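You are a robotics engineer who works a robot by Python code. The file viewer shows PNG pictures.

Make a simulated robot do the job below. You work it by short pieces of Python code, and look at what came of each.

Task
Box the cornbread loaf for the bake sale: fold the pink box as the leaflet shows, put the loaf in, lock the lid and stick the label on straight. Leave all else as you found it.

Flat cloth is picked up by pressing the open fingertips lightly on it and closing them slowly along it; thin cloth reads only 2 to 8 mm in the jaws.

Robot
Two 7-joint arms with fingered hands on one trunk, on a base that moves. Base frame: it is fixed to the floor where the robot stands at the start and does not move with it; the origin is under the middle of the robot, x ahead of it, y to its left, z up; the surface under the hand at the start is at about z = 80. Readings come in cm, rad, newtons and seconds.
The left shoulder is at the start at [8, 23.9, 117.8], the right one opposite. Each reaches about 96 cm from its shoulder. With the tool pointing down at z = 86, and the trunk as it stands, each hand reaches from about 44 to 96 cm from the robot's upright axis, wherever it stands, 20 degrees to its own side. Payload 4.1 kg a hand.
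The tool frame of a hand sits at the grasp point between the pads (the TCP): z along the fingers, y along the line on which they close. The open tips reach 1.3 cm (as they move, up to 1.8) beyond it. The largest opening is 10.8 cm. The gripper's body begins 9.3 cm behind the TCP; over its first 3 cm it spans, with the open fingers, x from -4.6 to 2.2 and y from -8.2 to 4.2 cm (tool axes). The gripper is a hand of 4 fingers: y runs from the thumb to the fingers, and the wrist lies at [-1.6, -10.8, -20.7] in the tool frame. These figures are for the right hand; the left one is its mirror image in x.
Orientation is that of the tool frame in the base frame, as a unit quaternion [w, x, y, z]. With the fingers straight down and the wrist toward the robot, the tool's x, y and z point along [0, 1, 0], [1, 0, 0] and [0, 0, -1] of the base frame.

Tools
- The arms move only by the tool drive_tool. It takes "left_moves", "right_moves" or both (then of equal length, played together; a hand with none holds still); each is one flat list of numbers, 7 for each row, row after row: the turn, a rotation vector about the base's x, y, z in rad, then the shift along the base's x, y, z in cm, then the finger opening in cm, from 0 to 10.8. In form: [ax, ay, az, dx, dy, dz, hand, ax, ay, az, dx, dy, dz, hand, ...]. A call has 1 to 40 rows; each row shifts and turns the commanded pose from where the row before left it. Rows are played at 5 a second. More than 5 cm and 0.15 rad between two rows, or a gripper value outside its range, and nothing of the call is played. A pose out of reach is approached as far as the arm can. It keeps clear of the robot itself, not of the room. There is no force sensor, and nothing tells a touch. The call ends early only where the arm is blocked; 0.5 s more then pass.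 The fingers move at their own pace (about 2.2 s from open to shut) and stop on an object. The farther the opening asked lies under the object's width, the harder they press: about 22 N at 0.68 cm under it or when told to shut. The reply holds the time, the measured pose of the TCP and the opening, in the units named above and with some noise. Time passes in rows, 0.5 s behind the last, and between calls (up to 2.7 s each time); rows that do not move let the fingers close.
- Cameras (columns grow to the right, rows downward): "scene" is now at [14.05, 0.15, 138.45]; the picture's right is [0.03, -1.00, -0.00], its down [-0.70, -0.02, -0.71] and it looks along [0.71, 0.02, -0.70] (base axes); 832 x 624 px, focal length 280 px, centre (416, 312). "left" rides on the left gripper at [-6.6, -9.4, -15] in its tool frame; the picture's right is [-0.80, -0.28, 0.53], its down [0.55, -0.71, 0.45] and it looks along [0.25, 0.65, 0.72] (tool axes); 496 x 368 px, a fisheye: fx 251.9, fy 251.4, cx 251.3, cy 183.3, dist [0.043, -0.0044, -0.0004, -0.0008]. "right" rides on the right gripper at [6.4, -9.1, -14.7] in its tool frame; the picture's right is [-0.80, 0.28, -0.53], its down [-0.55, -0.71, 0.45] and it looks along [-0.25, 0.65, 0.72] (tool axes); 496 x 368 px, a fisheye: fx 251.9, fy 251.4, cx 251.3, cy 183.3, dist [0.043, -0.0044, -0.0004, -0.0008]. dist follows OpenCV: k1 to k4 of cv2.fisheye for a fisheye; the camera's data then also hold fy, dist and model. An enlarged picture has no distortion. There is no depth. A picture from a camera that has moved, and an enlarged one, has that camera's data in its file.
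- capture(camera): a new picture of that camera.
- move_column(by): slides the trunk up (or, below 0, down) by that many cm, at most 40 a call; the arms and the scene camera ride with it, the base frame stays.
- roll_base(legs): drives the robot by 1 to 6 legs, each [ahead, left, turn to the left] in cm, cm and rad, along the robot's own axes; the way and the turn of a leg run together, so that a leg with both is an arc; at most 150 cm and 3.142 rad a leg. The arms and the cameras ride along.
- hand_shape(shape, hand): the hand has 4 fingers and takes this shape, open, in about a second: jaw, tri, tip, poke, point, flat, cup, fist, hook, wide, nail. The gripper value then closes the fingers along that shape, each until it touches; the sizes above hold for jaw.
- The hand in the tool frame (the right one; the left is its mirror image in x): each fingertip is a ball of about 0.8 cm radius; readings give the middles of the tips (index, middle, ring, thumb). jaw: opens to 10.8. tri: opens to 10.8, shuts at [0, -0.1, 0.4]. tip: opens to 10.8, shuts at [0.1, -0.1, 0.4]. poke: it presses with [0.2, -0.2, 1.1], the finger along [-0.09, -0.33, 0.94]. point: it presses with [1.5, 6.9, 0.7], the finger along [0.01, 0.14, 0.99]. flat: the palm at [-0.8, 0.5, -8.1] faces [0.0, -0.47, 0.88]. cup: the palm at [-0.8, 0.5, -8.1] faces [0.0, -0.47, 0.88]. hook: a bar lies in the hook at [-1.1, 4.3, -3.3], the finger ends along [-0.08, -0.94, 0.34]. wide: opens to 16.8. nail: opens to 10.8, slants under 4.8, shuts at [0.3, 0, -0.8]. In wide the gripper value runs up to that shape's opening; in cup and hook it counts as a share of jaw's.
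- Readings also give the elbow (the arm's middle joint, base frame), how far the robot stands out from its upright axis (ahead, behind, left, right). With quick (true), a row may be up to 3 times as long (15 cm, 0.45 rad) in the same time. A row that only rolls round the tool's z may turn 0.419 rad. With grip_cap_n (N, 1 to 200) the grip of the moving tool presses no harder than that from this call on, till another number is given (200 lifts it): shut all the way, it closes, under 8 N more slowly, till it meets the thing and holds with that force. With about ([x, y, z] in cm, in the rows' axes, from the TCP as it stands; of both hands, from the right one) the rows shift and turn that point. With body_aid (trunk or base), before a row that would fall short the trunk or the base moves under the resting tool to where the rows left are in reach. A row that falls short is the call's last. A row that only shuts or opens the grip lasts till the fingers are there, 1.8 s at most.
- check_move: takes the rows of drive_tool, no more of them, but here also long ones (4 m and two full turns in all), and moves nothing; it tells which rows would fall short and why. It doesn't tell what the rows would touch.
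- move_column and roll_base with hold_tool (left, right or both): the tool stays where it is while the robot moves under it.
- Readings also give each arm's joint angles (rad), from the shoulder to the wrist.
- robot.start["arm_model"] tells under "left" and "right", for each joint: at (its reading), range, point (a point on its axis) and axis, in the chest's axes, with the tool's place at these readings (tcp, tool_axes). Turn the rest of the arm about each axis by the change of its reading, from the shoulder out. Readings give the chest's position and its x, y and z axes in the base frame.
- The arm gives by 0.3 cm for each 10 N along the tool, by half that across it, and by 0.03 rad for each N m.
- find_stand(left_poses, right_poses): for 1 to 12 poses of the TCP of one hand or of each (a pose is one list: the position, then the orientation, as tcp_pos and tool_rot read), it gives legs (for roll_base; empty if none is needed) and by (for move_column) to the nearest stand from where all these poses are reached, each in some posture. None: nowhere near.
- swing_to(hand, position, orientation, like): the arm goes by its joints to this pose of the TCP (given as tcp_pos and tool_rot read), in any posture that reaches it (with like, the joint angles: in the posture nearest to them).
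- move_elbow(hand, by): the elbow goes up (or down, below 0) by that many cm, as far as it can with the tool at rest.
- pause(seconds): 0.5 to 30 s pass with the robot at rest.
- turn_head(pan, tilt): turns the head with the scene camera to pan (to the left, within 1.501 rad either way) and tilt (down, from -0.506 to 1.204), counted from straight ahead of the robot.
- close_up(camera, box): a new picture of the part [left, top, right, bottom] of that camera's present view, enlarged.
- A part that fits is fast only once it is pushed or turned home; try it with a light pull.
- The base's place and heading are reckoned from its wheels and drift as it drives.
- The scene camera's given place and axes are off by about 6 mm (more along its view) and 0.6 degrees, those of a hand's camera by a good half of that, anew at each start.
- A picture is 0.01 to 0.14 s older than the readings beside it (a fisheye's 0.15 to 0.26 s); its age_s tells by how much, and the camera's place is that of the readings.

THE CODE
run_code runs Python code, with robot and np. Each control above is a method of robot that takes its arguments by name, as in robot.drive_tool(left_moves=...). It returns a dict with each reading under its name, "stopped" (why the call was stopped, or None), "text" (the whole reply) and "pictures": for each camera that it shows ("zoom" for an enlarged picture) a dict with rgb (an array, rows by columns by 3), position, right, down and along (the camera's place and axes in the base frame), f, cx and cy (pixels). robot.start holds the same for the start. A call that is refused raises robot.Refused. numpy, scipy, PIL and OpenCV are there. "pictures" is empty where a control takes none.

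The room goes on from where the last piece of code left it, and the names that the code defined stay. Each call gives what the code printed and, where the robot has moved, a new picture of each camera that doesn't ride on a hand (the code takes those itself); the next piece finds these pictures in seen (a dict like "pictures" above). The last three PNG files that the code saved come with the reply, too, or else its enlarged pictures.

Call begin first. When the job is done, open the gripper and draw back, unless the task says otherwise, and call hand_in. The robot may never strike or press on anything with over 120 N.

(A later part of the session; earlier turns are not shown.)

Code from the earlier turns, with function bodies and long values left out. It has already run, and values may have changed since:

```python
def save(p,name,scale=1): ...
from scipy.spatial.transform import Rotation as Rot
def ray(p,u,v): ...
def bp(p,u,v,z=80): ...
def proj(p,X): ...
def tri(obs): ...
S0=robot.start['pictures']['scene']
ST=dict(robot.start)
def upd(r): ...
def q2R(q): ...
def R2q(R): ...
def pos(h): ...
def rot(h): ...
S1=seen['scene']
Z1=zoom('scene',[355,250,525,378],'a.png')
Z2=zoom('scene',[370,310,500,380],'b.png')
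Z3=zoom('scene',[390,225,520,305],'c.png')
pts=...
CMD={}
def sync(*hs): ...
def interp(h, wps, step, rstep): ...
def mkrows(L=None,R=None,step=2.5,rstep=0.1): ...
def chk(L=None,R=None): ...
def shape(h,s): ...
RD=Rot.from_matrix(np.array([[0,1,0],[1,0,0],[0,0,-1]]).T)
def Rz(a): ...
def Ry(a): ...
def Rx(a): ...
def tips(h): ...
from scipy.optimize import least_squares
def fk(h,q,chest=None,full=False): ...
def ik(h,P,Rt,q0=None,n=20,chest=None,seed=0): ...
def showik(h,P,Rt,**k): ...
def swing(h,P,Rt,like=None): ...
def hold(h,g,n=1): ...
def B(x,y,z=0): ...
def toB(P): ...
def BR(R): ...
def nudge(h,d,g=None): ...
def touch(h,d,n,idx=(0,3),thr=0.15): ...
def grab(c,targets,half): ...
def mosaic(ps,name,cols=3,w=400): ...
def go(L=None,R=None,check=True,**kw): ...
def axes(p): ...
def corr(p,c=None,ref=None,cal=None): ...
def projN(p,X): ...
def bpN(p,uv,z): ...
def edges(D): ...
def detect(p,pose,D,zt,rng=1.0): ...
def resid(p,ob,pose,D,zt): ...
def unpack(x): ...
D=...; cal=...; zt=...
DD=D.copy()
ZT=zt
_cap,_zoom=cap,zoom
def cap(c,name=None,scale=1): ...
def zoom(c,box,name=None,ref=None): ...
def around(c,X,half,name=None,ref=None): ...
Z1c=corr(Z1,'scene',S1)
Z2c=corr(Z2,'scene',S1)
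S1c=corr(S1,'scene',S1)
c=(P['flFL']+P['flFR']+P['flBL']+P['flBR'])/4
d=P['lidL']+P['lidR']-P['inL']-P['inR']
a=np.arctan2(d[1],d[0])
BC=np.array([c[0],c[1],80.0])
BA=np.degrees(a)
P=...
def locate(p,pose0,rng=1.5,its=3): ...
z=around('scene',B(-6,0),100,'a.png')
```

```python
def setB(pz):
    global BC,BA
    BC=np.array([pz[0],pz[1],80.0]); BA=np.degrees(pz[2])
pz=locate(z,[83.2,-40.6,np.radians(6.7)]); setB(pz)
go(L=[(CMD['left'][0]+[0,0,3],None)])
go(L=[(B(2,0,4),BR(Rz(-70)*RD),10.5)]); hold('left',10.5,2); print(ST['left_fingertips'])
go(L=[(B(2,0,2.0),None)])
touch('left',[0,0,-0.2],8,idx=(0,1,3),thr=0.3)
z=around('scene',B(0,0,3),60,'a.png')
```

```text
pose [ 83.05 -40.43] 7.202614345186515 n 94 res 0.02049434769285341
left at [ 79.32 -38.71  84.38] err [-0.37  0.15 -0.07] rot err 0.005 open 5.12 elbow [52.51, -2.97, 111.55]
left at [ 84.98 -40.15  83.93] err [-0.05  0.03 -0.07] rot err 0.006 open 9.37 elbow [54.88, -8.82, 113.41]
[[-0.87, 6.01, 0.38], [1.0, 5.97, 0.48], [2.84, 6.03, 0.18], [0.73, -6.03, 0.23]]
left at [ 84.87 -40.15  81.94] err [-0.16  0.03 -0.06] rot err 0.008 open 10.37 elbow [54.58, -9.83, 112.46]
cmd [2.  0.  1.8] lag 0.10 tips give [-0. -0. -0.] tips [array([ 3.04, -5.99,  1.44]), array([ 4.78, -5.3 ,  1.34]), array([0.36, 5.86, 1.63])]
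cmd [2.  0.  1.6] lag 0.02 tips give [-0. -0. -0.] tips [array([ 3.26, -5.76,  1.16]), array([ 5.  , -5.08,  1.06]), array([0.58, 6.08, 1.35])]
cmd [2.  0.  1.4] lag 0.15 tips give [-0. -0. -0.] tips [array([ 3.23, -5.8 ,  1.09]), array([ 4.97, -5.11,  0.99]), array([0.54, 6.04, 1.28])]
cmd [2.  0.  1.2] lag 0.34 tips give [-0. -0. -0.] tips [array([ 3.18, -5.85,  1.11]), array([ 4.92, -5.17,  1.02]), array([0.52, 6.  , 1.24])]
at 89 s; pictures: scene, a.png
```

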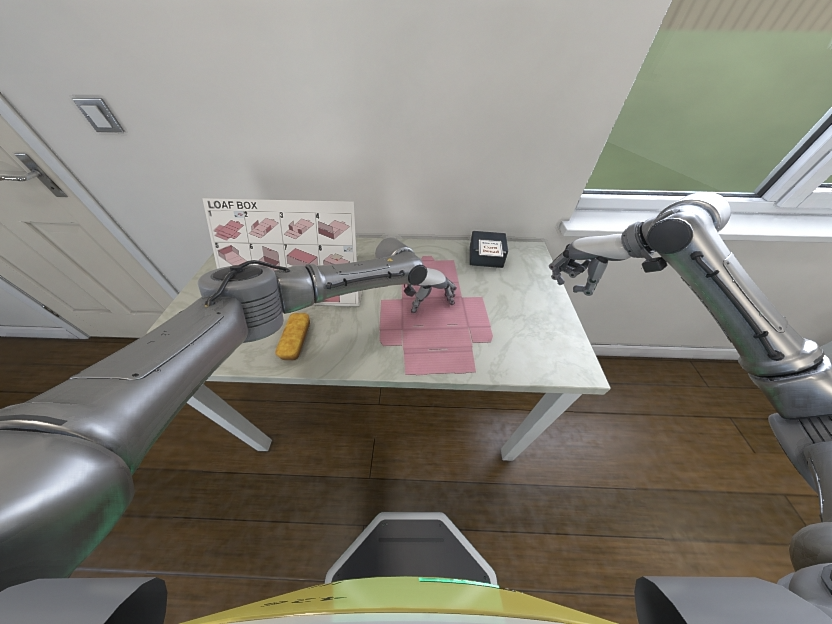

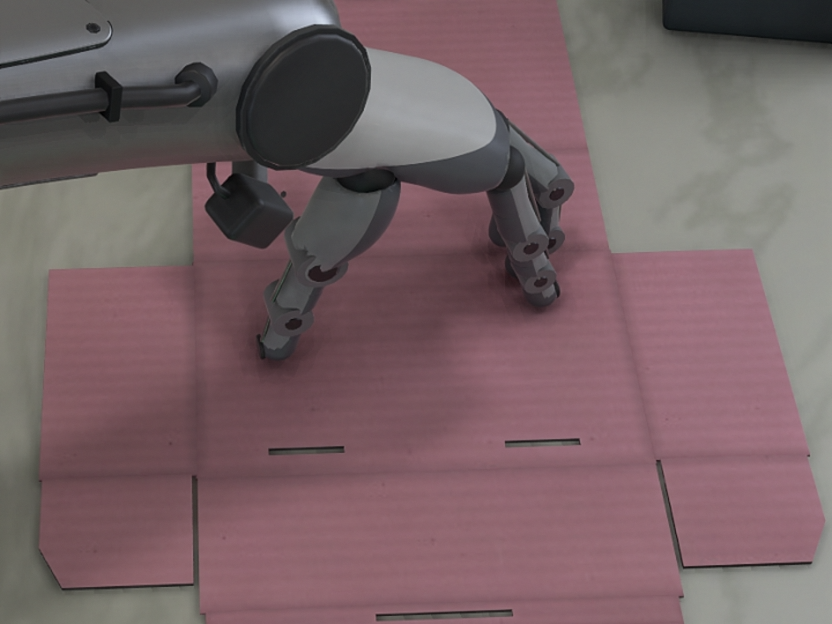

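```python
ax=CMD['left'][1].apply([1,0,0]); 
Rn=Rot.from_rotvec(ax*np.radians(1.1))*CMD['left'][1]
if Rn.apply([0,-1,0])[2]>0: Rn=Rot.from_rotvec(-ax*np.radians(1.1))*CMD['left'][1]
go(L=[(CMD['left'][0]+[0,0,0.03],Rn)]); print([toB(t) for t in tips('left')])
go(L=[(CMD['left'][0]+Rz(BA).apply([-5,0,0]),None)],step=0.8); print([toB(t) for t in tips('left')])
z=around('scene',B(-5,0),100,'a.png')
pz=locate(z,[*B(-5,0)[:2],np.radians(BA)])
```

```text
left at [ 84.89 -40.06  81.35] err [-0.14  0.12  0.12] rot err 0.009 open 10.41 elbow [54.3, -9.05, 111.92]
[array([ 3.14, -5.81,  1.13]), array([ 4.92, -5.19,  1.01]), array([ 6.63, -4.54,  1.34]), array([0.48, 6.04, 0.96])]
left at [ 79.82 -40.65  81.36] err [-0.25  0.16  0.13] rot err 0.004 open 10.01 elbow [53.14, -5.53, 111.26]
[array([-1.98, -5.76,  1.11]), array([-0.19, -5.03,  1.1 ]), array([ 1.51, -4.5 ,  1.32]), array([-4.49,  5.69,  1.05])]
numpy/_core/fromnumeric.py:3860: RuntimeWarning: Mean of empty slice.
  return _methods._mean(a, axis=axis, dtype=dtype,
numpy/_core/_methods.py:144: RuntimeWarning: invalid value encountered in scalar divide
  ret = ret.dtype.type(ret / rcount)
pose [-392.31 -100.58] 7.210352145344069 n 0 res nan
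at 92 s; pictures: scene, a.png
```

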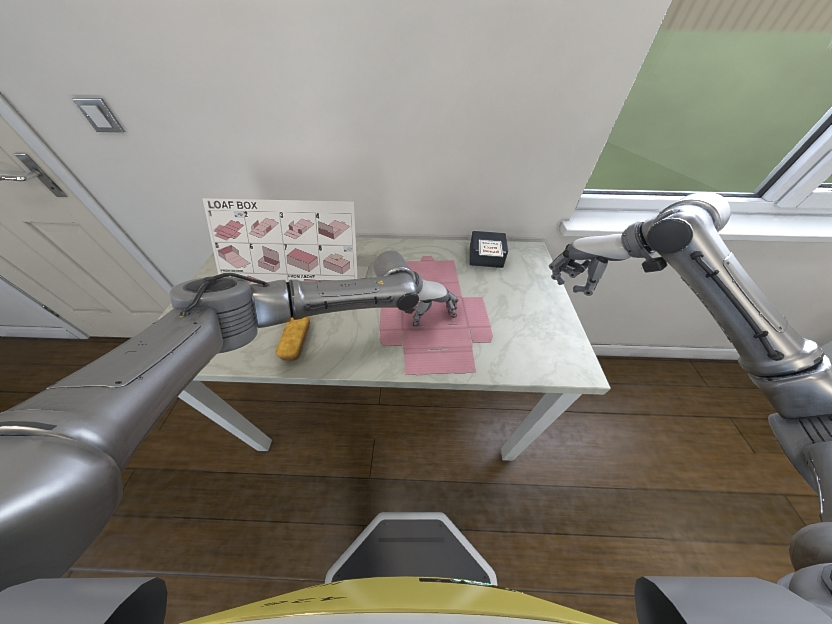

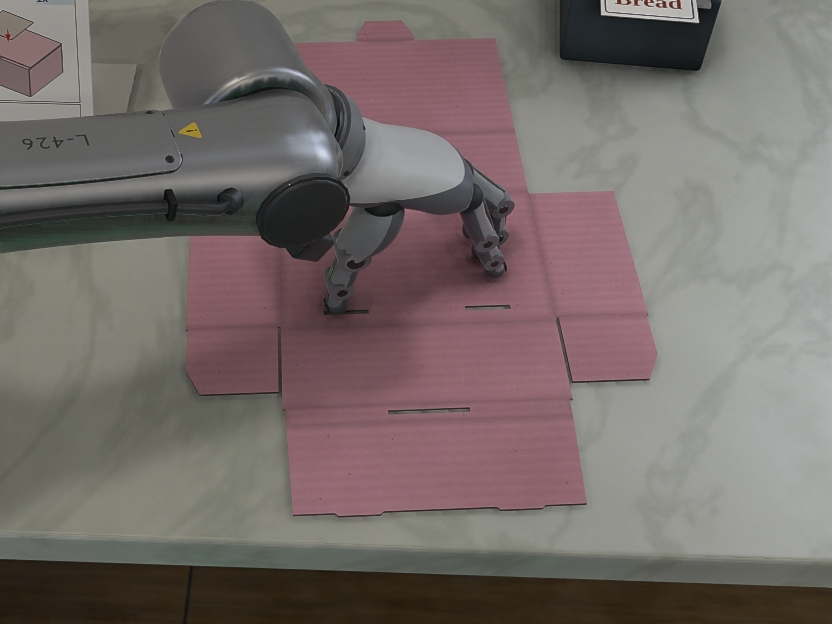

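```python
pz=locate(z,[*B(0,0)[:2],np.radians(BA)]); setB(pz)
go(L=[(CMD['left'][0]+[0,0,3],None),(B(1,3,4),BR(Rz(-60)*RD),7.0)]); hold('left',7.0,2)
go(L=[(B(1,3,1.9),None)])
touch('left',[0,0,-0.2],5,idx=(0,1,3),thr=0.25)
hold('right',4.3,3); print(ST['right_fingertips'])
def tcp_for(h,X,R,i=0): return np.array(X)-R.apply(np.array(ST[h+'_fingertips'][i]))
Rq=BR(Ry(5)*Rz(10)*RD); print(Rq.apply([0,1,0]))
go(R=[(B(0,-22,14),Rq),(tcp_for('right',B(7.8,-14.8,2.0),Rq),Rq)])
touch('right',[0,0,-0.2],8,thr=0.2)
p=cap('right'); around('right',tips('right')[0],45,'a.png',ref=p); around('scene',tips('right')[0],45,'b.png')
```

```text
pose [ 83.09 -40.44] 7.2394705113599525 n 92 res 0.03598651953582799
left at [ 83.55 -37.25  83.87] err [-0.15  0.09 -0.13] rot err 0.004 open 7.45 elbow [53.2, -4.39, 112.46]
left at [ 83.64 -37.3   81.8 ] err [-0.06  0.04 -0.1 ] rot err 0.007 open 7.14 elbow [52.83, -5.39, 111.14]
cmd [1.  3.  1.7] lag 0.02 tips give [-0. -0. -0.] tips [array([ 2.41, -0.99,  1.06]), array([ 3.9 , -0.05,  1.2 ]), array([-0.8 ,  7.1 ,  1.31])]
cmd [1.  3.  1.5] lag 0.16 tips give [-0. -0. -0.] tips [array([ 2.25, -1.11,  1.  ]), array([ 3.74, -0.17,  1.14]), array([-0.97,  6.98,  1.25])]
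cmd [1.  3.  1.3] lag 0.32 tips give [-0.    0.05 -0.  ] tips [array([ 2.48, -1.07,  0.97]), array([ 3.84, -0.02,  1.16]), array([-0.74,  7.02,  1.2 ])]
[[0.12, 2.87, -0.73], [-0.93, -0.43, -5.03], [-2.71, -0.83, -5.98], [-0.06, -2.99, -0.87]]
[ 0.95  0.3  -0.09]
right at [ 89.5  -55.05  81.62] err [-0.43  0.06  0.1 ] rot err 0.012 open 4.12 elbow [49.82, -72.7, 101.4]
cmd [  4.94 -15.42   1.32] lag -0.02 tips give [-0. -0.] tips [array([  7.47, -14.71,   1.86]), array([  1.77, -15.88,   2.55])]
cmd [  4.94 -15.42   1.12] lag 0.02 tips give [-0. -0.] tips [array([  7.53, -14.75,   1.7 ]), array([  1.83, -15.92,   2.39])]
cmd [  4.94 -15.42   0.92] lag -0.04 tips give [-0. -0.] tips [array([  7.5 , -14.75,   1.44]), array([  1.8 , -15.93,   2.13])]
cmd [  4.94 -15.42   0.72] lag 0.09 tips give [-0. -0.] tips [array([  7.42, -14.75,   1.37]), array([  1.72, -15.93,   2.06])]
cmd [  4.94 -15.42   0.52] lag -0.06 tips give [-0. -0.] tips [array([  7.46, -14.79,   1.02]), array([  1.76, -15.98,   1.7 ])]
cmd [  4.94 -15.42   0.32] lag 0.05 tips give [-0. -0.] tips [array([  7.49, -14.81,   0.93]), array([  1.79, -16.  ,   1.61])]
cmd [  4.94 -15.42   0.12] lag 0.15 tips give [ 0.06 -0.  ] tips [array([  7.55, -14.87,   0.9 ]), array([  1.76, -16.05,   1.51])]
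at 105 s; pictures: scene, a.png, b.png
```

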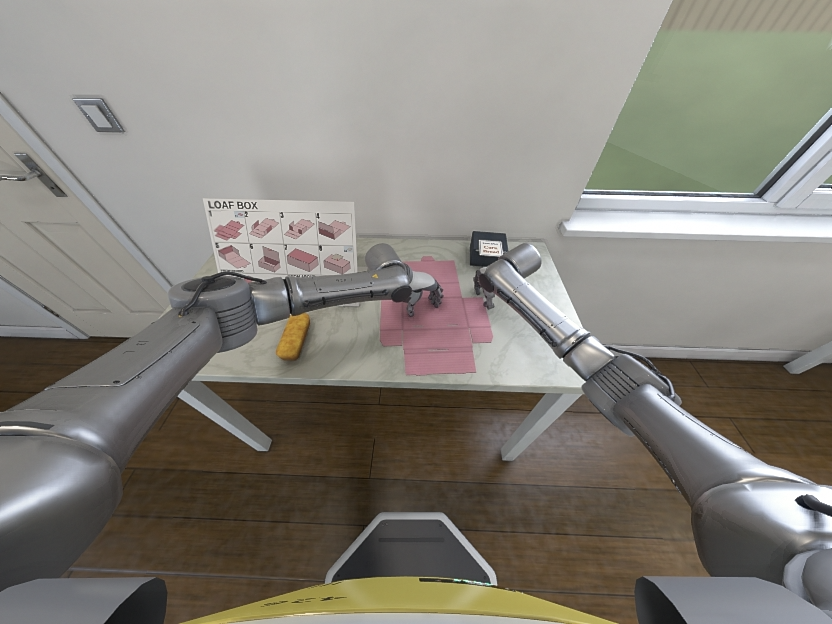

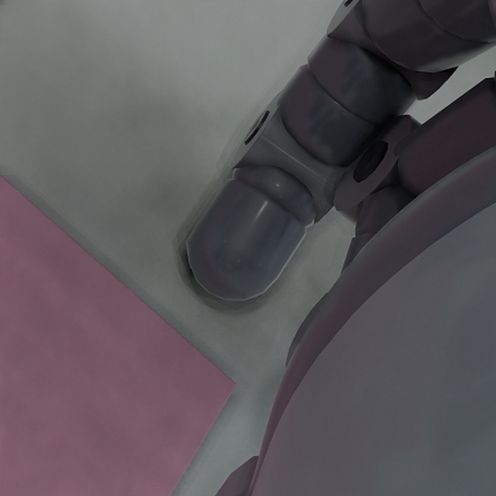

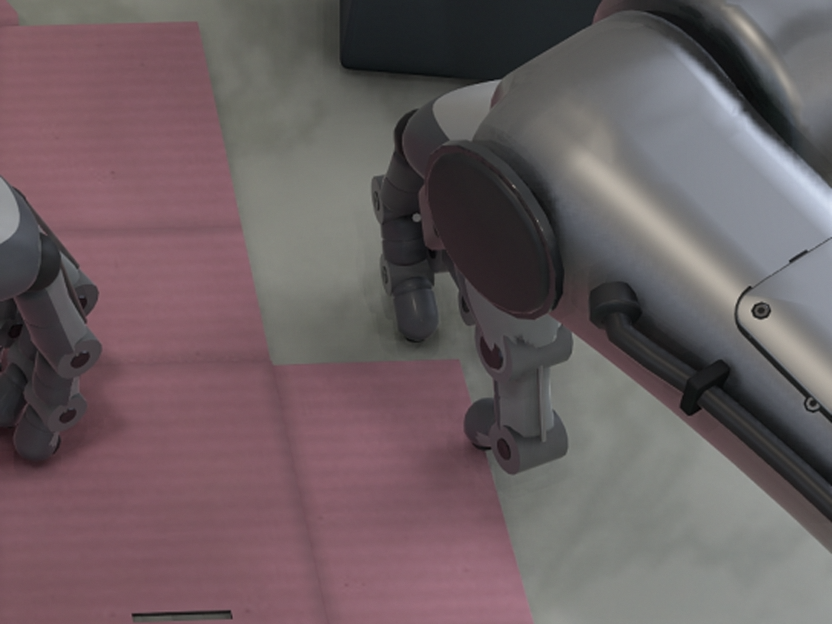

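```python
def pivot(h,X,dR):
    X=np.array(X); return (X+dR.apply(CMD[h][0]-X),dR*CMD[h][1])
go(R=[pivot('right',tips('right')[0],Rz(18))])
ims=[]
for i in range(6):
    nudge('right',Rz(BA).apply([-0.4,0,0])); t=tips('right')[0]
    print(toB(t),'err',Rz(-BA).apply(pos('right')-CMD['right'][0]),ST['right_opening'])
    ims.append(around('scene',B(5,-14),20))
mosaic(ims,'a.png'); around('right',tips('right')[0],45,'b.png')
```

```text
right at [ 90.01 -55.92  80.25] err [-0.32 -0.07  0.13] rot err 0.005 open 4.35 elbow [51.09, -74.08, 102.95]
[  7.39 -14.87   0.81] err [-0.25 -0.14  0.23] 4.6
[  6.79 -14.89   0.82] err [-0.27 -0.19  0.26] 4.35
[  6.43 -14.94   0.79] err [-0.22 -0.12  0.24] 4.35
[  6.08 -14.96   0.77] err [-0.29 -0.16  0.21] 4.35
[  5.51 -14.89   0.9 ] err [-0.27 -0.06  0.2 ] 4.41
[  5.19 -14.93   0.86] err [-0.2  -0.09  0.15] 4.37
at 110 s; pictures: scene, a.png, b.png
```

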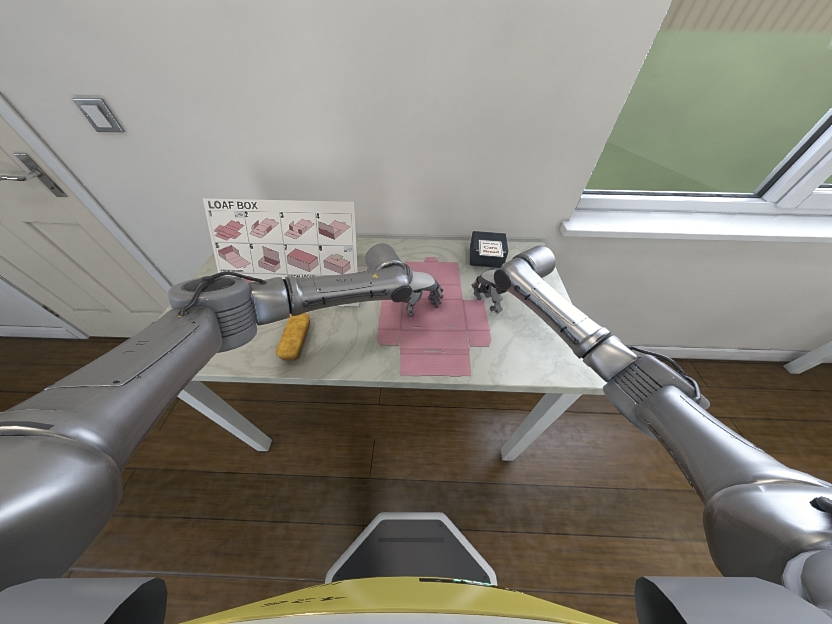

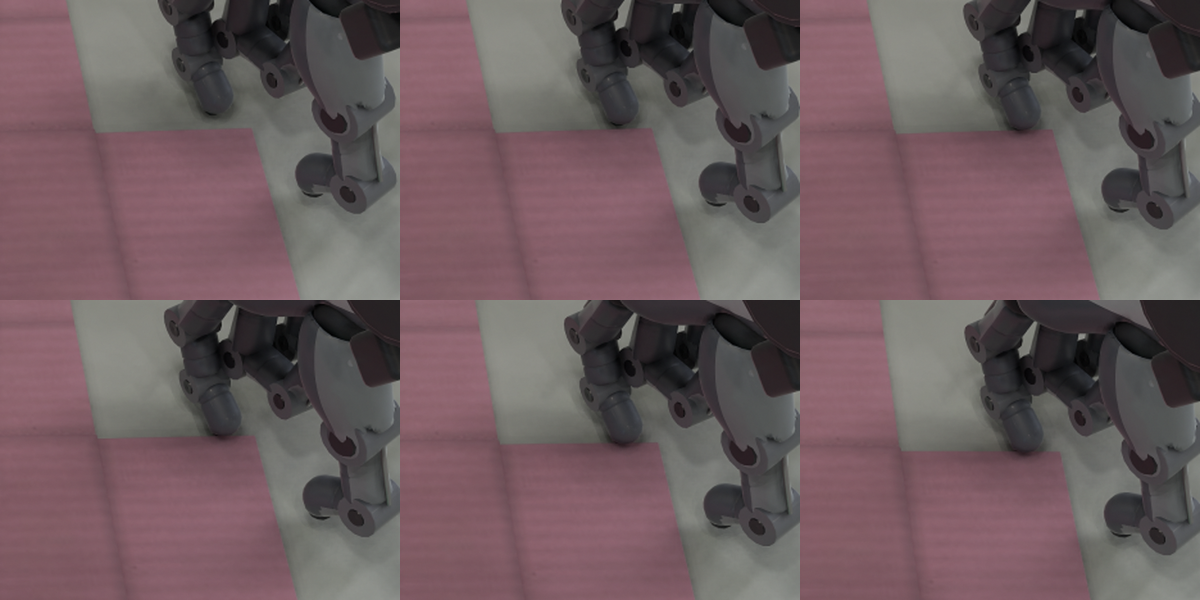

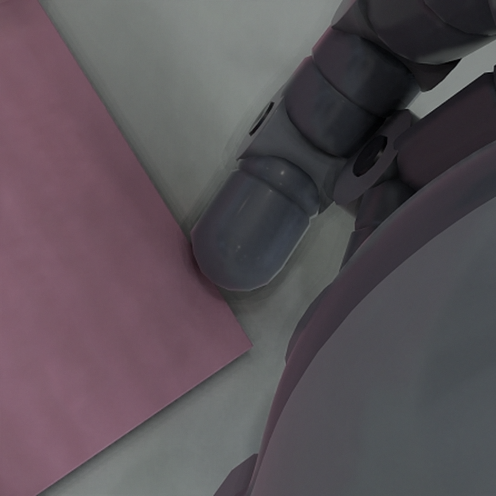

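```python
ims=[]
for i in range(3):
    nudge('right',Rz(BA).apply([-0.2,0,0.3])); t=tips('right')[0]
    print(toB(t),'err',Rz(-BA).apply(pos('right')-CMD['right'][0]),ST['right_opening'])
    ims.append(around('scene',B(5,-14),20))
mosaic(ims,'a.png'); around('right',tips('right')[0],45,'b.png')
```

```text
[  5.05 -14.88   0.84] err [-0.29 -0.01 -0.02] 4.26
[  4.67 -14.87   1.37] err [-0.35 -0.09  0.07] 4.3
[  4.43 -14.84   1.79] err [-0.4  -0.05  0.19] 4.34
at 112 s; pictures: scene, a.png, b.png
```

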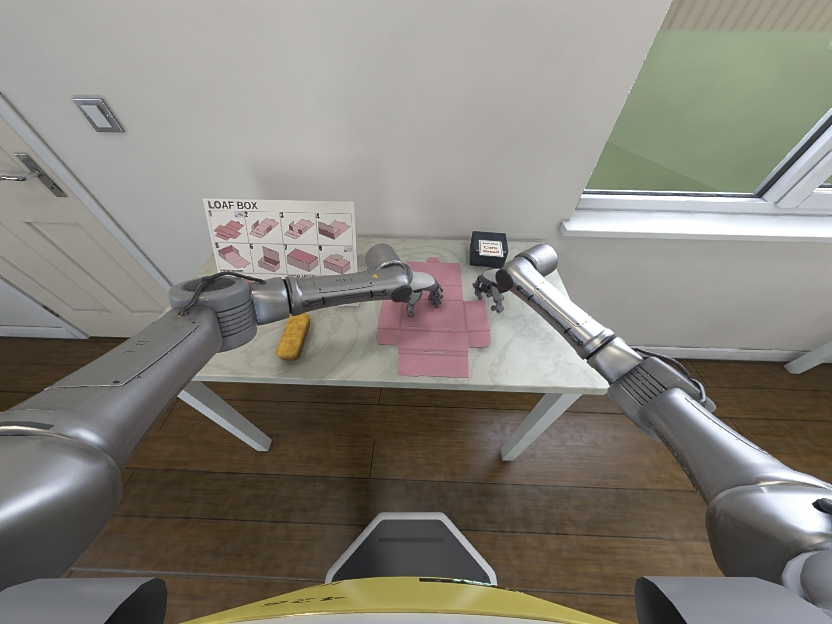

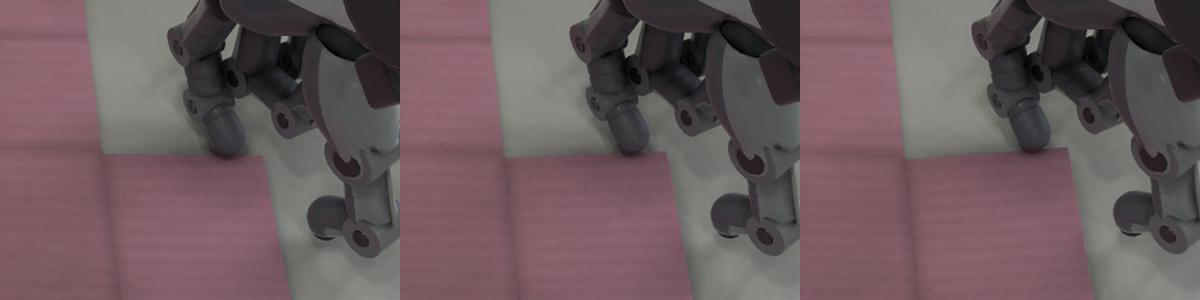

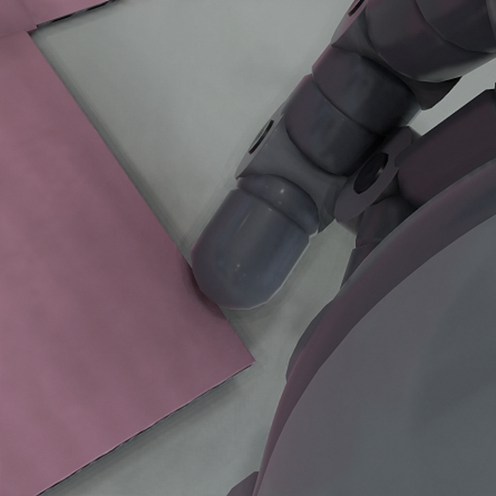

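```python
z=around('scene',B(0,0),100)
_edges=edges
def locate(p,pose0,rng=1.5,its=3,use=None):
    pose=np.array(pose0,float)
    for it in range(its):
        ob=detect(p,pose,DD,ZT,rng if it==0 else 0.8)
        if use is not None: ob=ob[np.isin(ob[:,0],use)]
        p0=pose.copy()
        s=least_squares(lambda x:np.r_[resid(p,ob,x,DD,ZT),0.01*(x-p0)],pose,loss='soft_l1',f_scale=0.05); pose=s.x
    print('pose',pose[:2],np.degrees(pose[2]),'n',len(ob),'edges',sorted(set(ob[:,0].astype(int).tolist())),'res',np.median(abs(s.fun))); return pose
FLAT=[0,1,2,3,4,5,6,7,8,9,10,14,15]
pz=locate(z,[*B(0,0)[:2],np.radians(1)],use=FLAT); setB(pz)
t=toB(tips('right')[0]); print(t)
nail=t+[0,0,-0.9]; rr=np.hypot(nail[1]+9.57,nail[2]-0.1); a0=np.degrees(np.arctan2(nail[2]-0.1,-(nail[1]+9.57))); print(rr,a0)
def arcpt(a,rr,x,s=-1): return np.array([x,s*(9.57+rr*np.cos(np.radians(a))),0.1+rr*np.sin(np.radians(a))])
c0=CMD['right'][0].copy()
go(R=[(c0+Rz(BA).apply(arcpt(a,rr,nail[0]-0.004*(a-a0))-nail),None) for a in np.arange(a0+4,38,4)])
around('scene',B(0,-8,2),55,'a.png'); cap('right','b.png',1.6)
```

```text
pose [ 82.27 -40.18] 2.244200347153663 n 73 edges [0, 1, 2, 3, 4, 6, 7, 8, 9, 10, 14, 15] res 0.015277819612128596
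[  6.51 -14.69   1.79]
5.18202548911176 8.751912260628274
right at [ 86.66 -55.27  83.37] err [-0.54 -0.01  0.04] rot err 0.008 open 4.41 elbow [49.33, -76.17, 102.21]
at 114 s; pictures: scene, a.png, b.png
```

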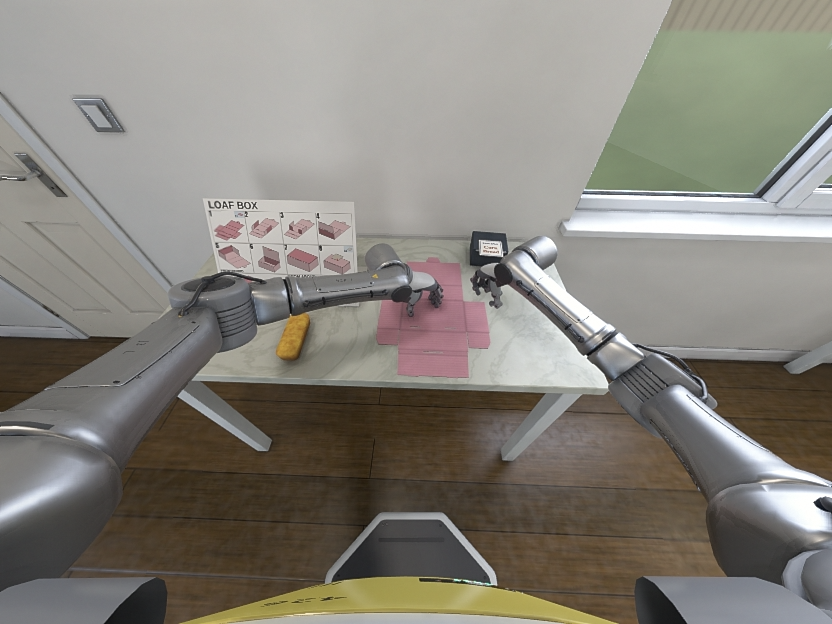

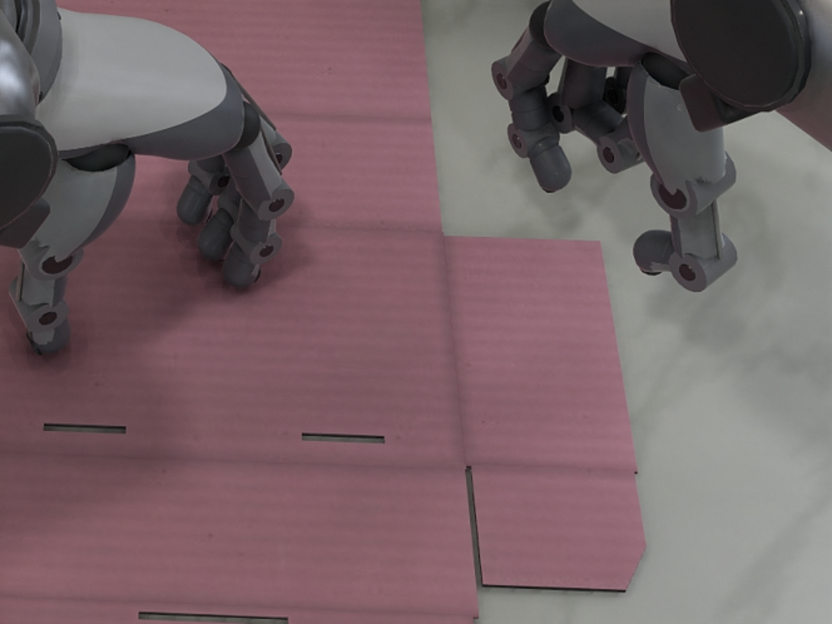

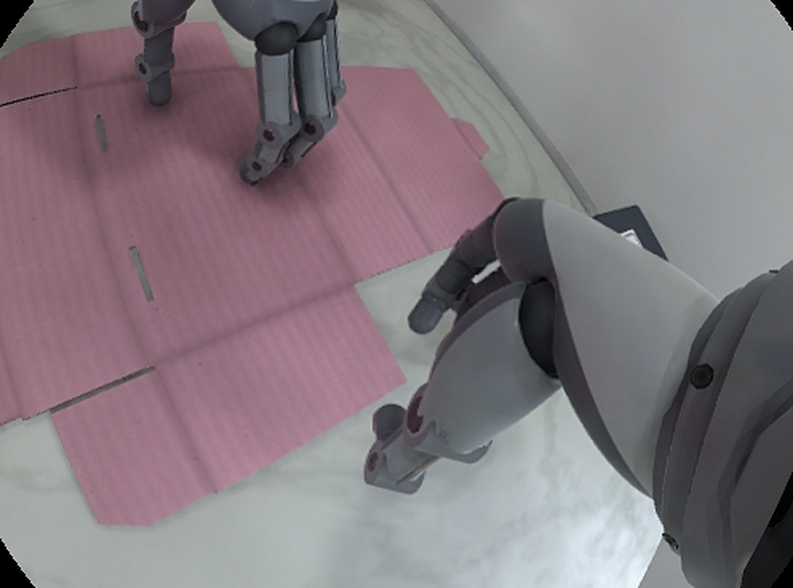

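```python
pz=locate(around('scene',B(0,0),100),pz); setB(pz)
go(L=[(CMD['left'][0]+[0,0,4],None)])
shape('left','nail'); hold('left',4.3,4); print(ST['left_fingertips'])
RL=BR(Ry(6)*Rz(-10)*RD); RR=BR(Ry(6)*Rz(10)*RD)
go(L=[(tcp_for('left',B(7.9,12.3,4.0),RL),RL),(tcp_for('left',B(7.9,12.3,1.7),RL),RL)],R=[(tcp_for('right',B(7.9,-12.3,4.0),RR),RR),(tcp_for('right',B(7.9,-12.3,1.7),RR),RR)])
touch('left',[0,0,-0.2],8,thr=0.17)
touch('right',[0,0,-0.2],8,thr=0.17)
around('scene',B(4,0,2),80,'a.png')
```

```text
pose [ 82.27 -40.19] 2.1615428011536286 n 97 edges [0, 1, 2, 3, 4, 6, 7, 8, 9, 10, 11, 12, 13, 14, 15] res 0.01912889836279774
left at [ 83.44 -37.14  85.25] err [-0.26  0.2  -0.05] rot err 0.005 open 7.17 elbow [53.45, -4.07, 113.61]
left nail 10.13 [[-0.01, 6.05, 0.21], [0.83, -0.49, -4.79], [2.65, -0.81, -5.52], [0.65, -6.12, 0.09]]
[[-0.16, 2.85, -0.8], [0.99, -0.41, -5.02], [2.68, -0.73, -5.87], [0.14, -2.99, -0.95]]
left at [ 86.71 -26.92  81.17] err [-0.12  0.14 -0.02] rot err 0.004 open 4.29 elbow [51.64, -2.93, 109.22]
right at [ 87.26 -52.87  81.15] err [-0.49  0.    0.02] rot err 0.013 open 4.41 elbow [49.11, -72.15, 99.56]
cmd [ 5.05 12.95  0.99] lag -0.09 tips give [-0. -0.] tips [array([ 7.77, 12.54,  1.38]), array([ 2.12, 13.83,  2.13])]
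cmd [ 5.05 12.95  0.79] lag 0.16 tips give [-0. -0.] tips [array([ 7.72, 12.39,  1.43]), array([ 2.06, 13.68,  2.18])]
cmd [ 5.05 12.95  0.59] lag -0.09 tips give [-0. -0.] tips [array([ 7.71, 12.48,  0.98]), array([ 2.05, 13.77,  1.73])]
cmd [ 5.05 12.95  0.39] lag 0.02 tips give [-0. -0.] tips [array([ 7.71, 12.41,  0.89]), array([ 2.05, 13.7 ,  1.64])]
cmd [ 5.05 12.95  0.19] lag 0.15 tips give [-0.04 -0.  ] tips [array([ 7.84, 12.41,  0.79]), array([ 2.23, 13.58,  1.57])]
cmd [ 5.05 12.95 -0.01] lag 0.31 tips give [-0.04 -0.  ] tips [array([ 7.82, 12.39,  0.77]), array([ 2.21, 13.58,  1.51])]
cmd [  5.   -12.88   0.93] lag 0.06 tips give [-0. -0.] tips [array([  7.61, -12.28,   1.54]), array([  1.88, -13.42,   2.2 ])]
cmd [  5.   -12.88   0.73] lag 0.10 tips give [-0. -0.] tips [array([  7.52, -12.31,   1.38]), array([  1.8 , -13.46,   2.04])]
cmd [  5.   -12.88   0.53] lag 0.17 tips give [-0. -0.] tips [array([  7.53, -12.26,   1.25]), array([  1.81, -13.41,   1.91])]
at 128 s; pictures: scene, a.png
```

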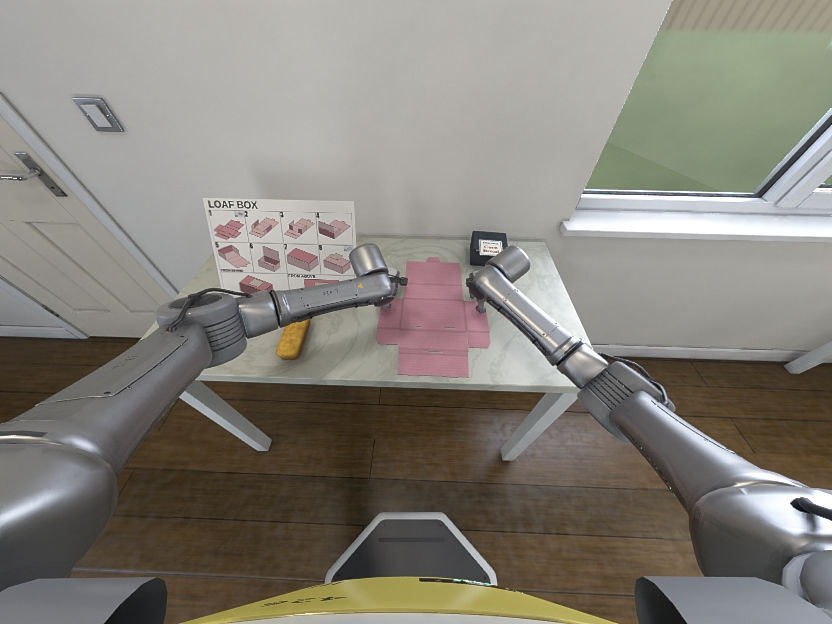

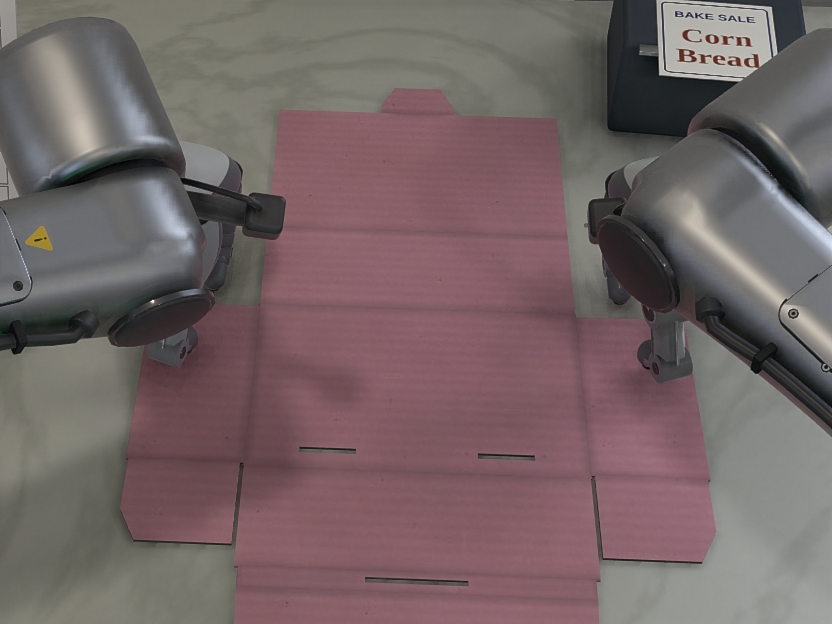

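```python
go(L=[(CMD['left'][0]+[0,0,0.12],None)],R=[(CMD['right'][0]+[0,0,-0.5],None)])
def tp(): print('L',toB(tips('left')[0]),toB(tips('left')[3]),'R',toB(tips('right')[0]),toB(tips('right')[3]))
tp()
ex=Rz(BA).apply([1,0,0])
go(L=[(CMD['left'][0]-ex*9.3,None)],R=[(CMD['right'][0]-ex*9.05,None)],step=0.8); tp()
z=around('scene',B(-8,0),100,'a.png'); pz=locate(z,[*B(-8,0)[:2],np.radians(BA)])
```

```text
left at [ 86.68 -26.98  80.33] err [-0.15  0.08  0.22] rot err 0.006 open 4.32 elbow [50.93, -3.01, 108.69]
right at [ 87.42 -52.93  80.32] err [-0.33 -0.06  0.29] rot err 0.008 open 4.37 elbow [48.69, -71.88, 99.54]
L [ 7.86 12.54  0.83] [ 2.09 13.68  1.57] R [  7.57 -12.35   0.87] [  1.85 -13.5    1.51]
left at [ 77.49 -27.26  80.38] err [-0.04  0.15  0.27] rot err 0.009 open 4.43 elbow [47.34, 2.1, 106.71]
right at [ 78.52 -53.31  80.27] err [-0.19 -0.1   0.24] rot err 0.005 open 4.32 elbow [42.39, -75.83, 96.05]
L [-1.27 12.6   0.89] [-7.1  13.75  1.61] R [ -1.24 -12.46   0.69] [ -7.07 -13.54   1.45]
pose [ 74.48 -40.53] 2.130980242608498 n 74 edges [3, 4, 5, 6, 7, 11, 12, 13, 14, 15] res 0.012805995343338594
at 131 s; pictures: scene, a.png
```

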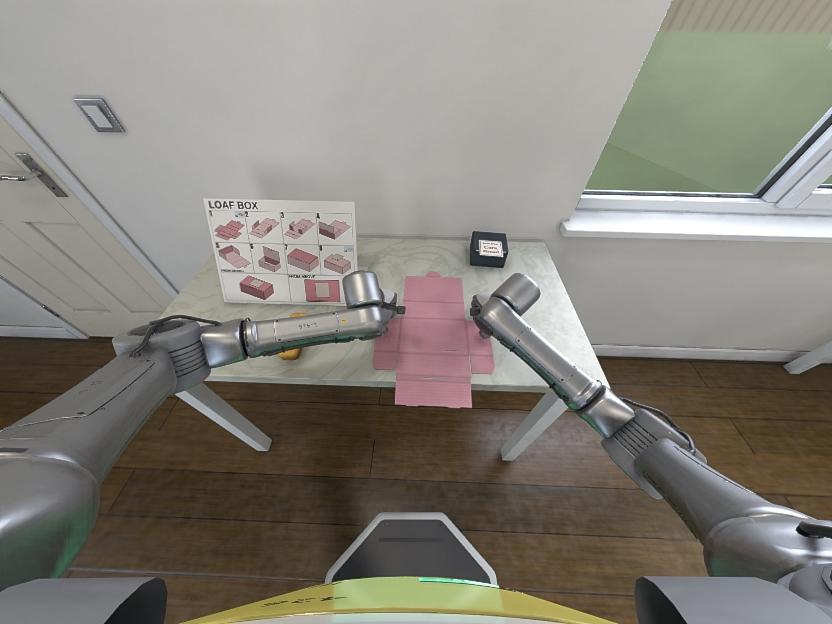

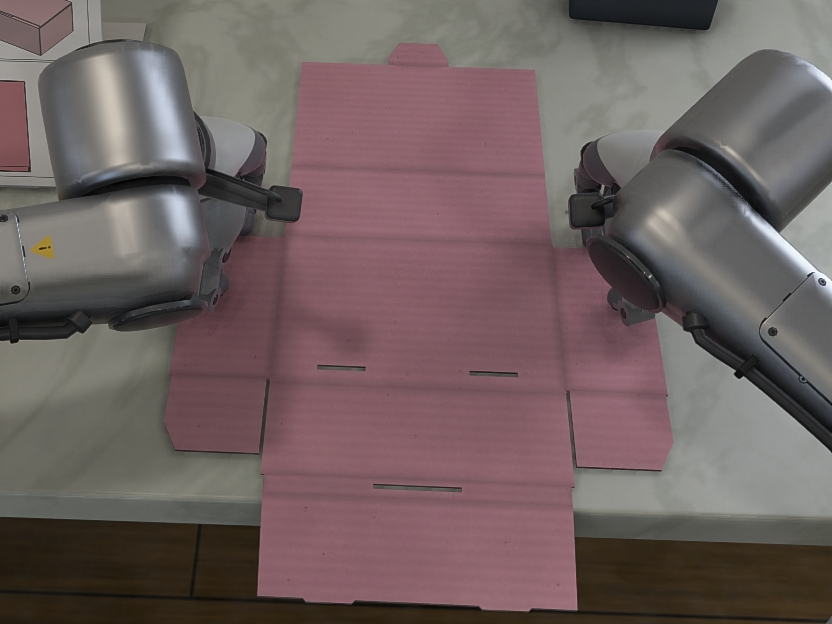

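```python
setB(pz); ex=Rz(BA).apply([1,0,0])
go(L=[(CMD['left'][0]-ex*10.5,None)],R=[(CMD['right'][0]-ex*10.5,None)],step=0.8); tp()
go(L=[(CMD['left'][0]+ex*0.8,None),(CMD['left'][0]+ex*0.8+[0,0,5],None)],R=[(CMD['right'][0]+ex*0.8,None),(CMD['right'][0]+ex*0.8+[0,0,5],None)],step=1.5)
z=around('scene',B(-12,0),120,'a.png'); pz=locate(z,[*B(-10.5,0)[:2],np.radians(BA)],use=[4,5,6,7,12,13,14,15]); setB(pz)
TE=[bp(Z2c,0,541,80),bp(Z2c,831,572,80)]; print([toB(t) for t in TE])
cap('right','b.png',1.6)
```

```text
left at [ 66.91 -27.62  80.45] err [-0.13  0.18  0.34] rot err 0.009 open 4.26 elbow [42.86, 5.63, 104.41]
right at [ 67.98 -53.65  80.4 ] err [-0.24 -0.05  0.37] rot err 0.005 open 4.36 elbow [35.02, -79.22, 93.37]
L [-4.17 12.71  0.84] [-9.9  13.83  1.68] R [ -3.99 -12.37   0.82] [ -9.81 -13.44   1.58]
left at [ 67.65 -27.69  85.  ] err [-0.19  0.08 -0.11] rot err 0.002 open 4.25 elbow [44.52, 6.1, 106.87]
right at [ 68.69 -53.63  85.09] err [-0.33 -0.06  0.06] rot err 0.009 open 4.32 elbow [37.26, -79.13, 94.3]
pose [ 64.01 -40.9 ] 2.694306648070817 n 74 edges [4, 5, 6, 7, 12, 13, 14, 15] res 0.013891041508554025
[array([-3.75, 15.89,  0.  ]), array([ -3.88, -16.73,   0.  ])]
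at 136 s; pictures: scene, a.png, b.png
```

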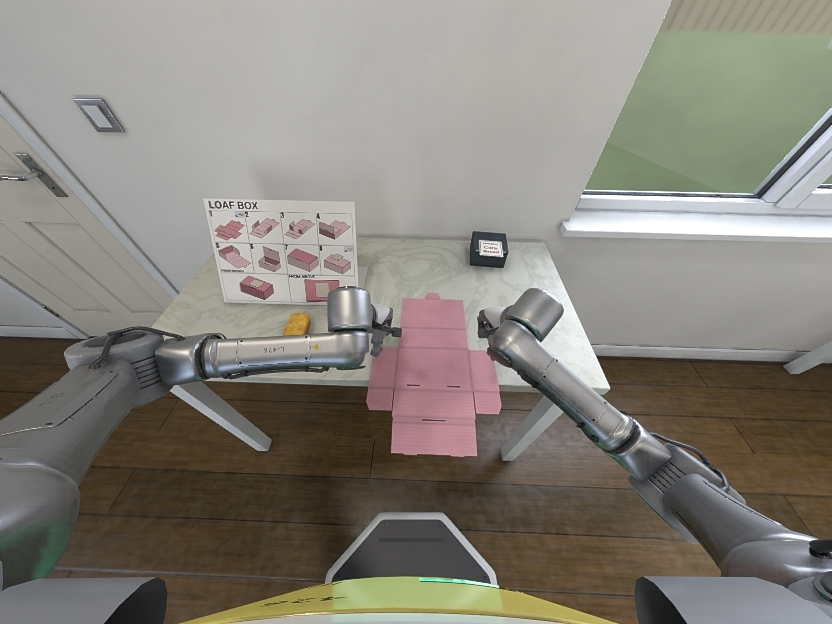

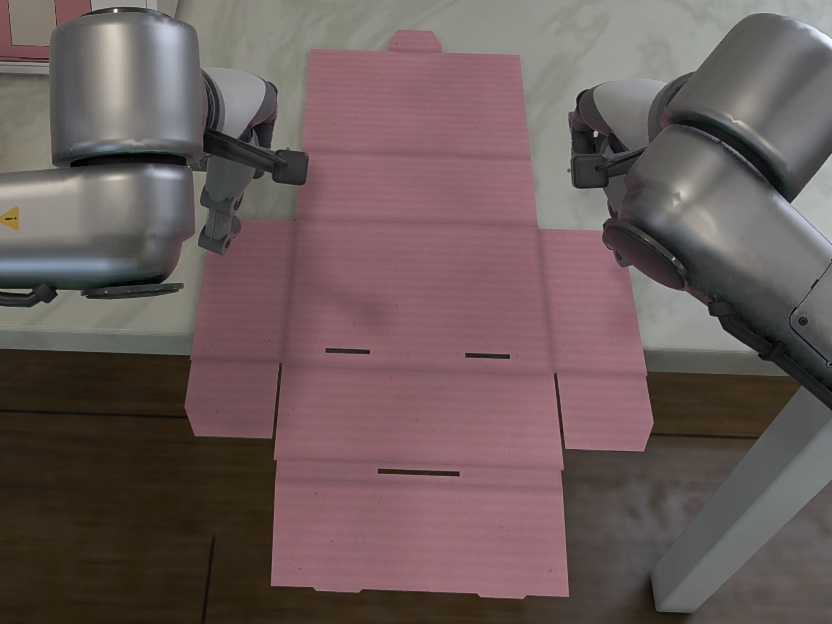

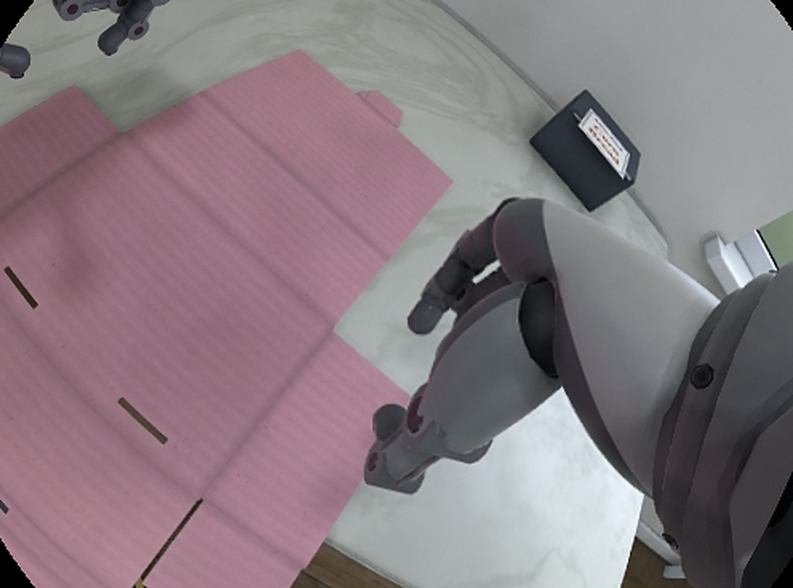

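```python
def level(h,R,i=0,j=3,dz=0):
    f=np.array(ST[h+'_fingertips']); d=R.apply(f[i]-f[j]); a=np.arctan2(d[2]-dz,np.hypot(d[0],d[1])); ax=np.cross([0,0,1],d); ax/=np.linalg.norm(ax)
    return Rot.from_rotvec(ax*a)*R
def pin(h,x,y,yaw,g,zc=1.05,press=0.3,hi=5):
    go(**{h[0].upper():[(np.r_[CMD[h][0][:2],max(CMD[h][0][2],80+hi)],None),(B(x,y,hi),BR(Rz(yaw)*RD),g)]},quiet=True); hold(h,g,3)
    R=level(h,BR(Rz(yaw)*RD)); f=np.array(ST[h+'_fingertips']); m=R.apply((f[0]+f[3])/2)
    go(**{h[0].upper():[(B(x,y,zc+0.6)-m,R)]},quiet=True)
    e=pos(h)-CMD[h][0]
    go(**{h[0].upper():[(CMD[h][0]-[0,0,0.6+press+e[2]],None)]},step=0.3,quiet=True)
    print(h,'pinned',toB(tips(h)[0]),toB(tips(h)[3]),'lag %.2f'%((pos(h)-CMD[h][0])[2]-e[2]))
go(R=[(B(0,-20,8),BR(Rz(50)*RD))])
pin('left',1.0,2.5,-60,8.0,zc=1.0,press=0.35)
RH=BR(Rx(30)*Rz(90)*RD); print(RH.apply([0,1,0]))
def th(h,X,R): return (tcp_for(h,X,R,3),R)
go(R=[th('right',B(-5.6,-20,6),RH),th('right',B(-5.7,-18.5,1.5),RH)])
print(toB(tips('right')[3]),toB(tips('right')[0]))
around('scene',B(-3,-12,3),70,'a.png'); cap('right','b.png',1.6)
```

```text
right at [ 64.74 -60.97  88.02] err [-0.21 -0.09  0.02] rot err 0.011 open 4.32 elbow [32.66, -91.6, 103.11]
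left pinned [ 2.94 -1.8   1.04] [-1.48  6.73  1.09] lag 0.41
[-0.04  0.87  0.5 ]
right at [ 58.71 -56.77  82.22] err [-0.27 -0.14 -0.02] rot err 0.005 open 4.33 elbow [29.98, -90.01, 100.22]
[ -5.99 -18.63   1.49] [ -5.99 -13.44   4.42]
at 146 s; pictures: scene, a.png, b.png
```

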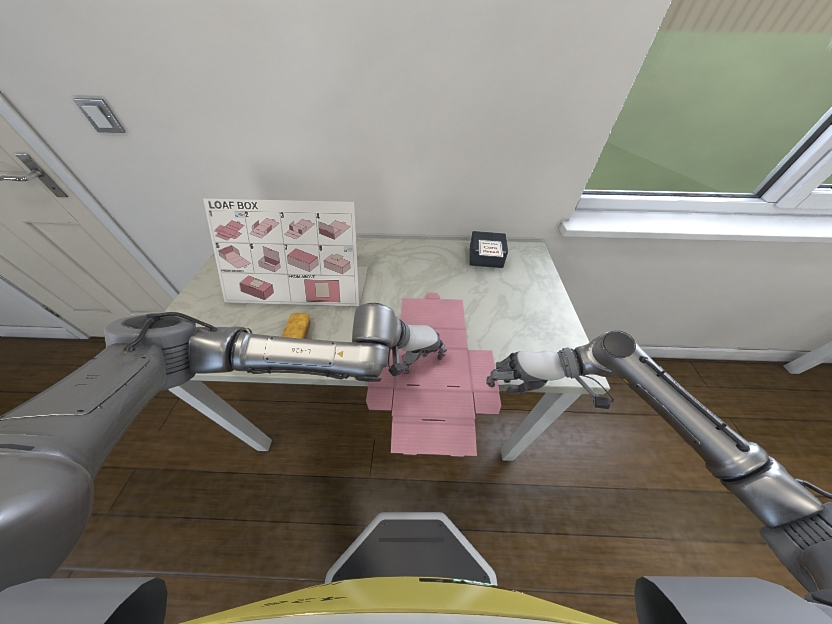

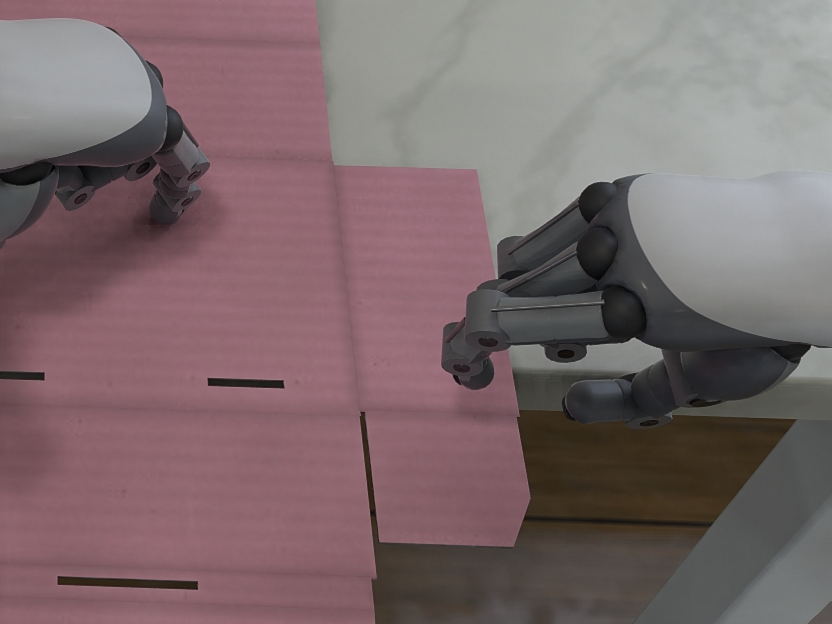

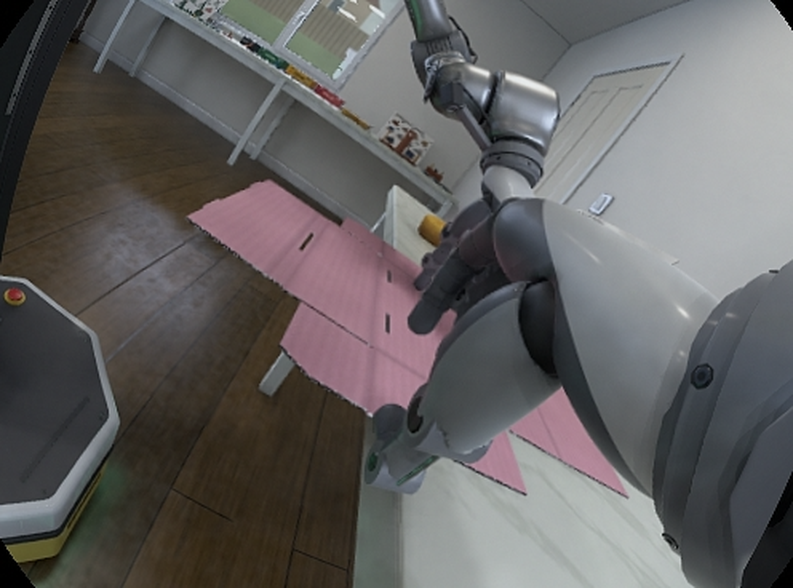

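```python
p=cap('right'); print('edge',toB(bp(p,378/1.6,560/1.6)),toB(bp(p,375/1.6,500/1.6)))
def wallpt(a,x,s=-1,rho=5.2,off=0.9):
    a=np.radians(a); return B(x,s*(9.57+rho*np.cos(a)+off*np.sin(a)),0.1+rho*np.sin(a)-off*np.cos(a))
go(R=[th('right',B(-5.4,-18.0,-1.05),RH),th('right',B(-5.4,-14.8,-1.05),RH)],step=1.0); print(toB(tips('right')[3]))
go(R=[th('right',wallpt(a,-5.4),RH) for a in range(0,50,5)],step=1.0); print(toB(tips('right')[3]))
around('scene',B(-3,-8,3),70,'a.png'); cap('right','b.png',1.6)
```

```text
edge [ -5.57 -24.22   0.  ] [ -5.79 -21.59   0.  ]
right at [ 58.65 -53.12  79.88] err [-0.46 -0.2   0.19] rot err 0.007 open 4.33 elbow [30.85, -87.93, 97.94]
[ -5.88 -14.98  -0.85]
right at [ 58.79 -52.18  83.91] err [-0.28 -0.18  0.03] rot err 0.005 open 4.39 elbow [31.62, -89.22, 99.5]
[ -5.69 -14.05   3.18]
at 150 s; pictures: scene, a.png, b.png
```

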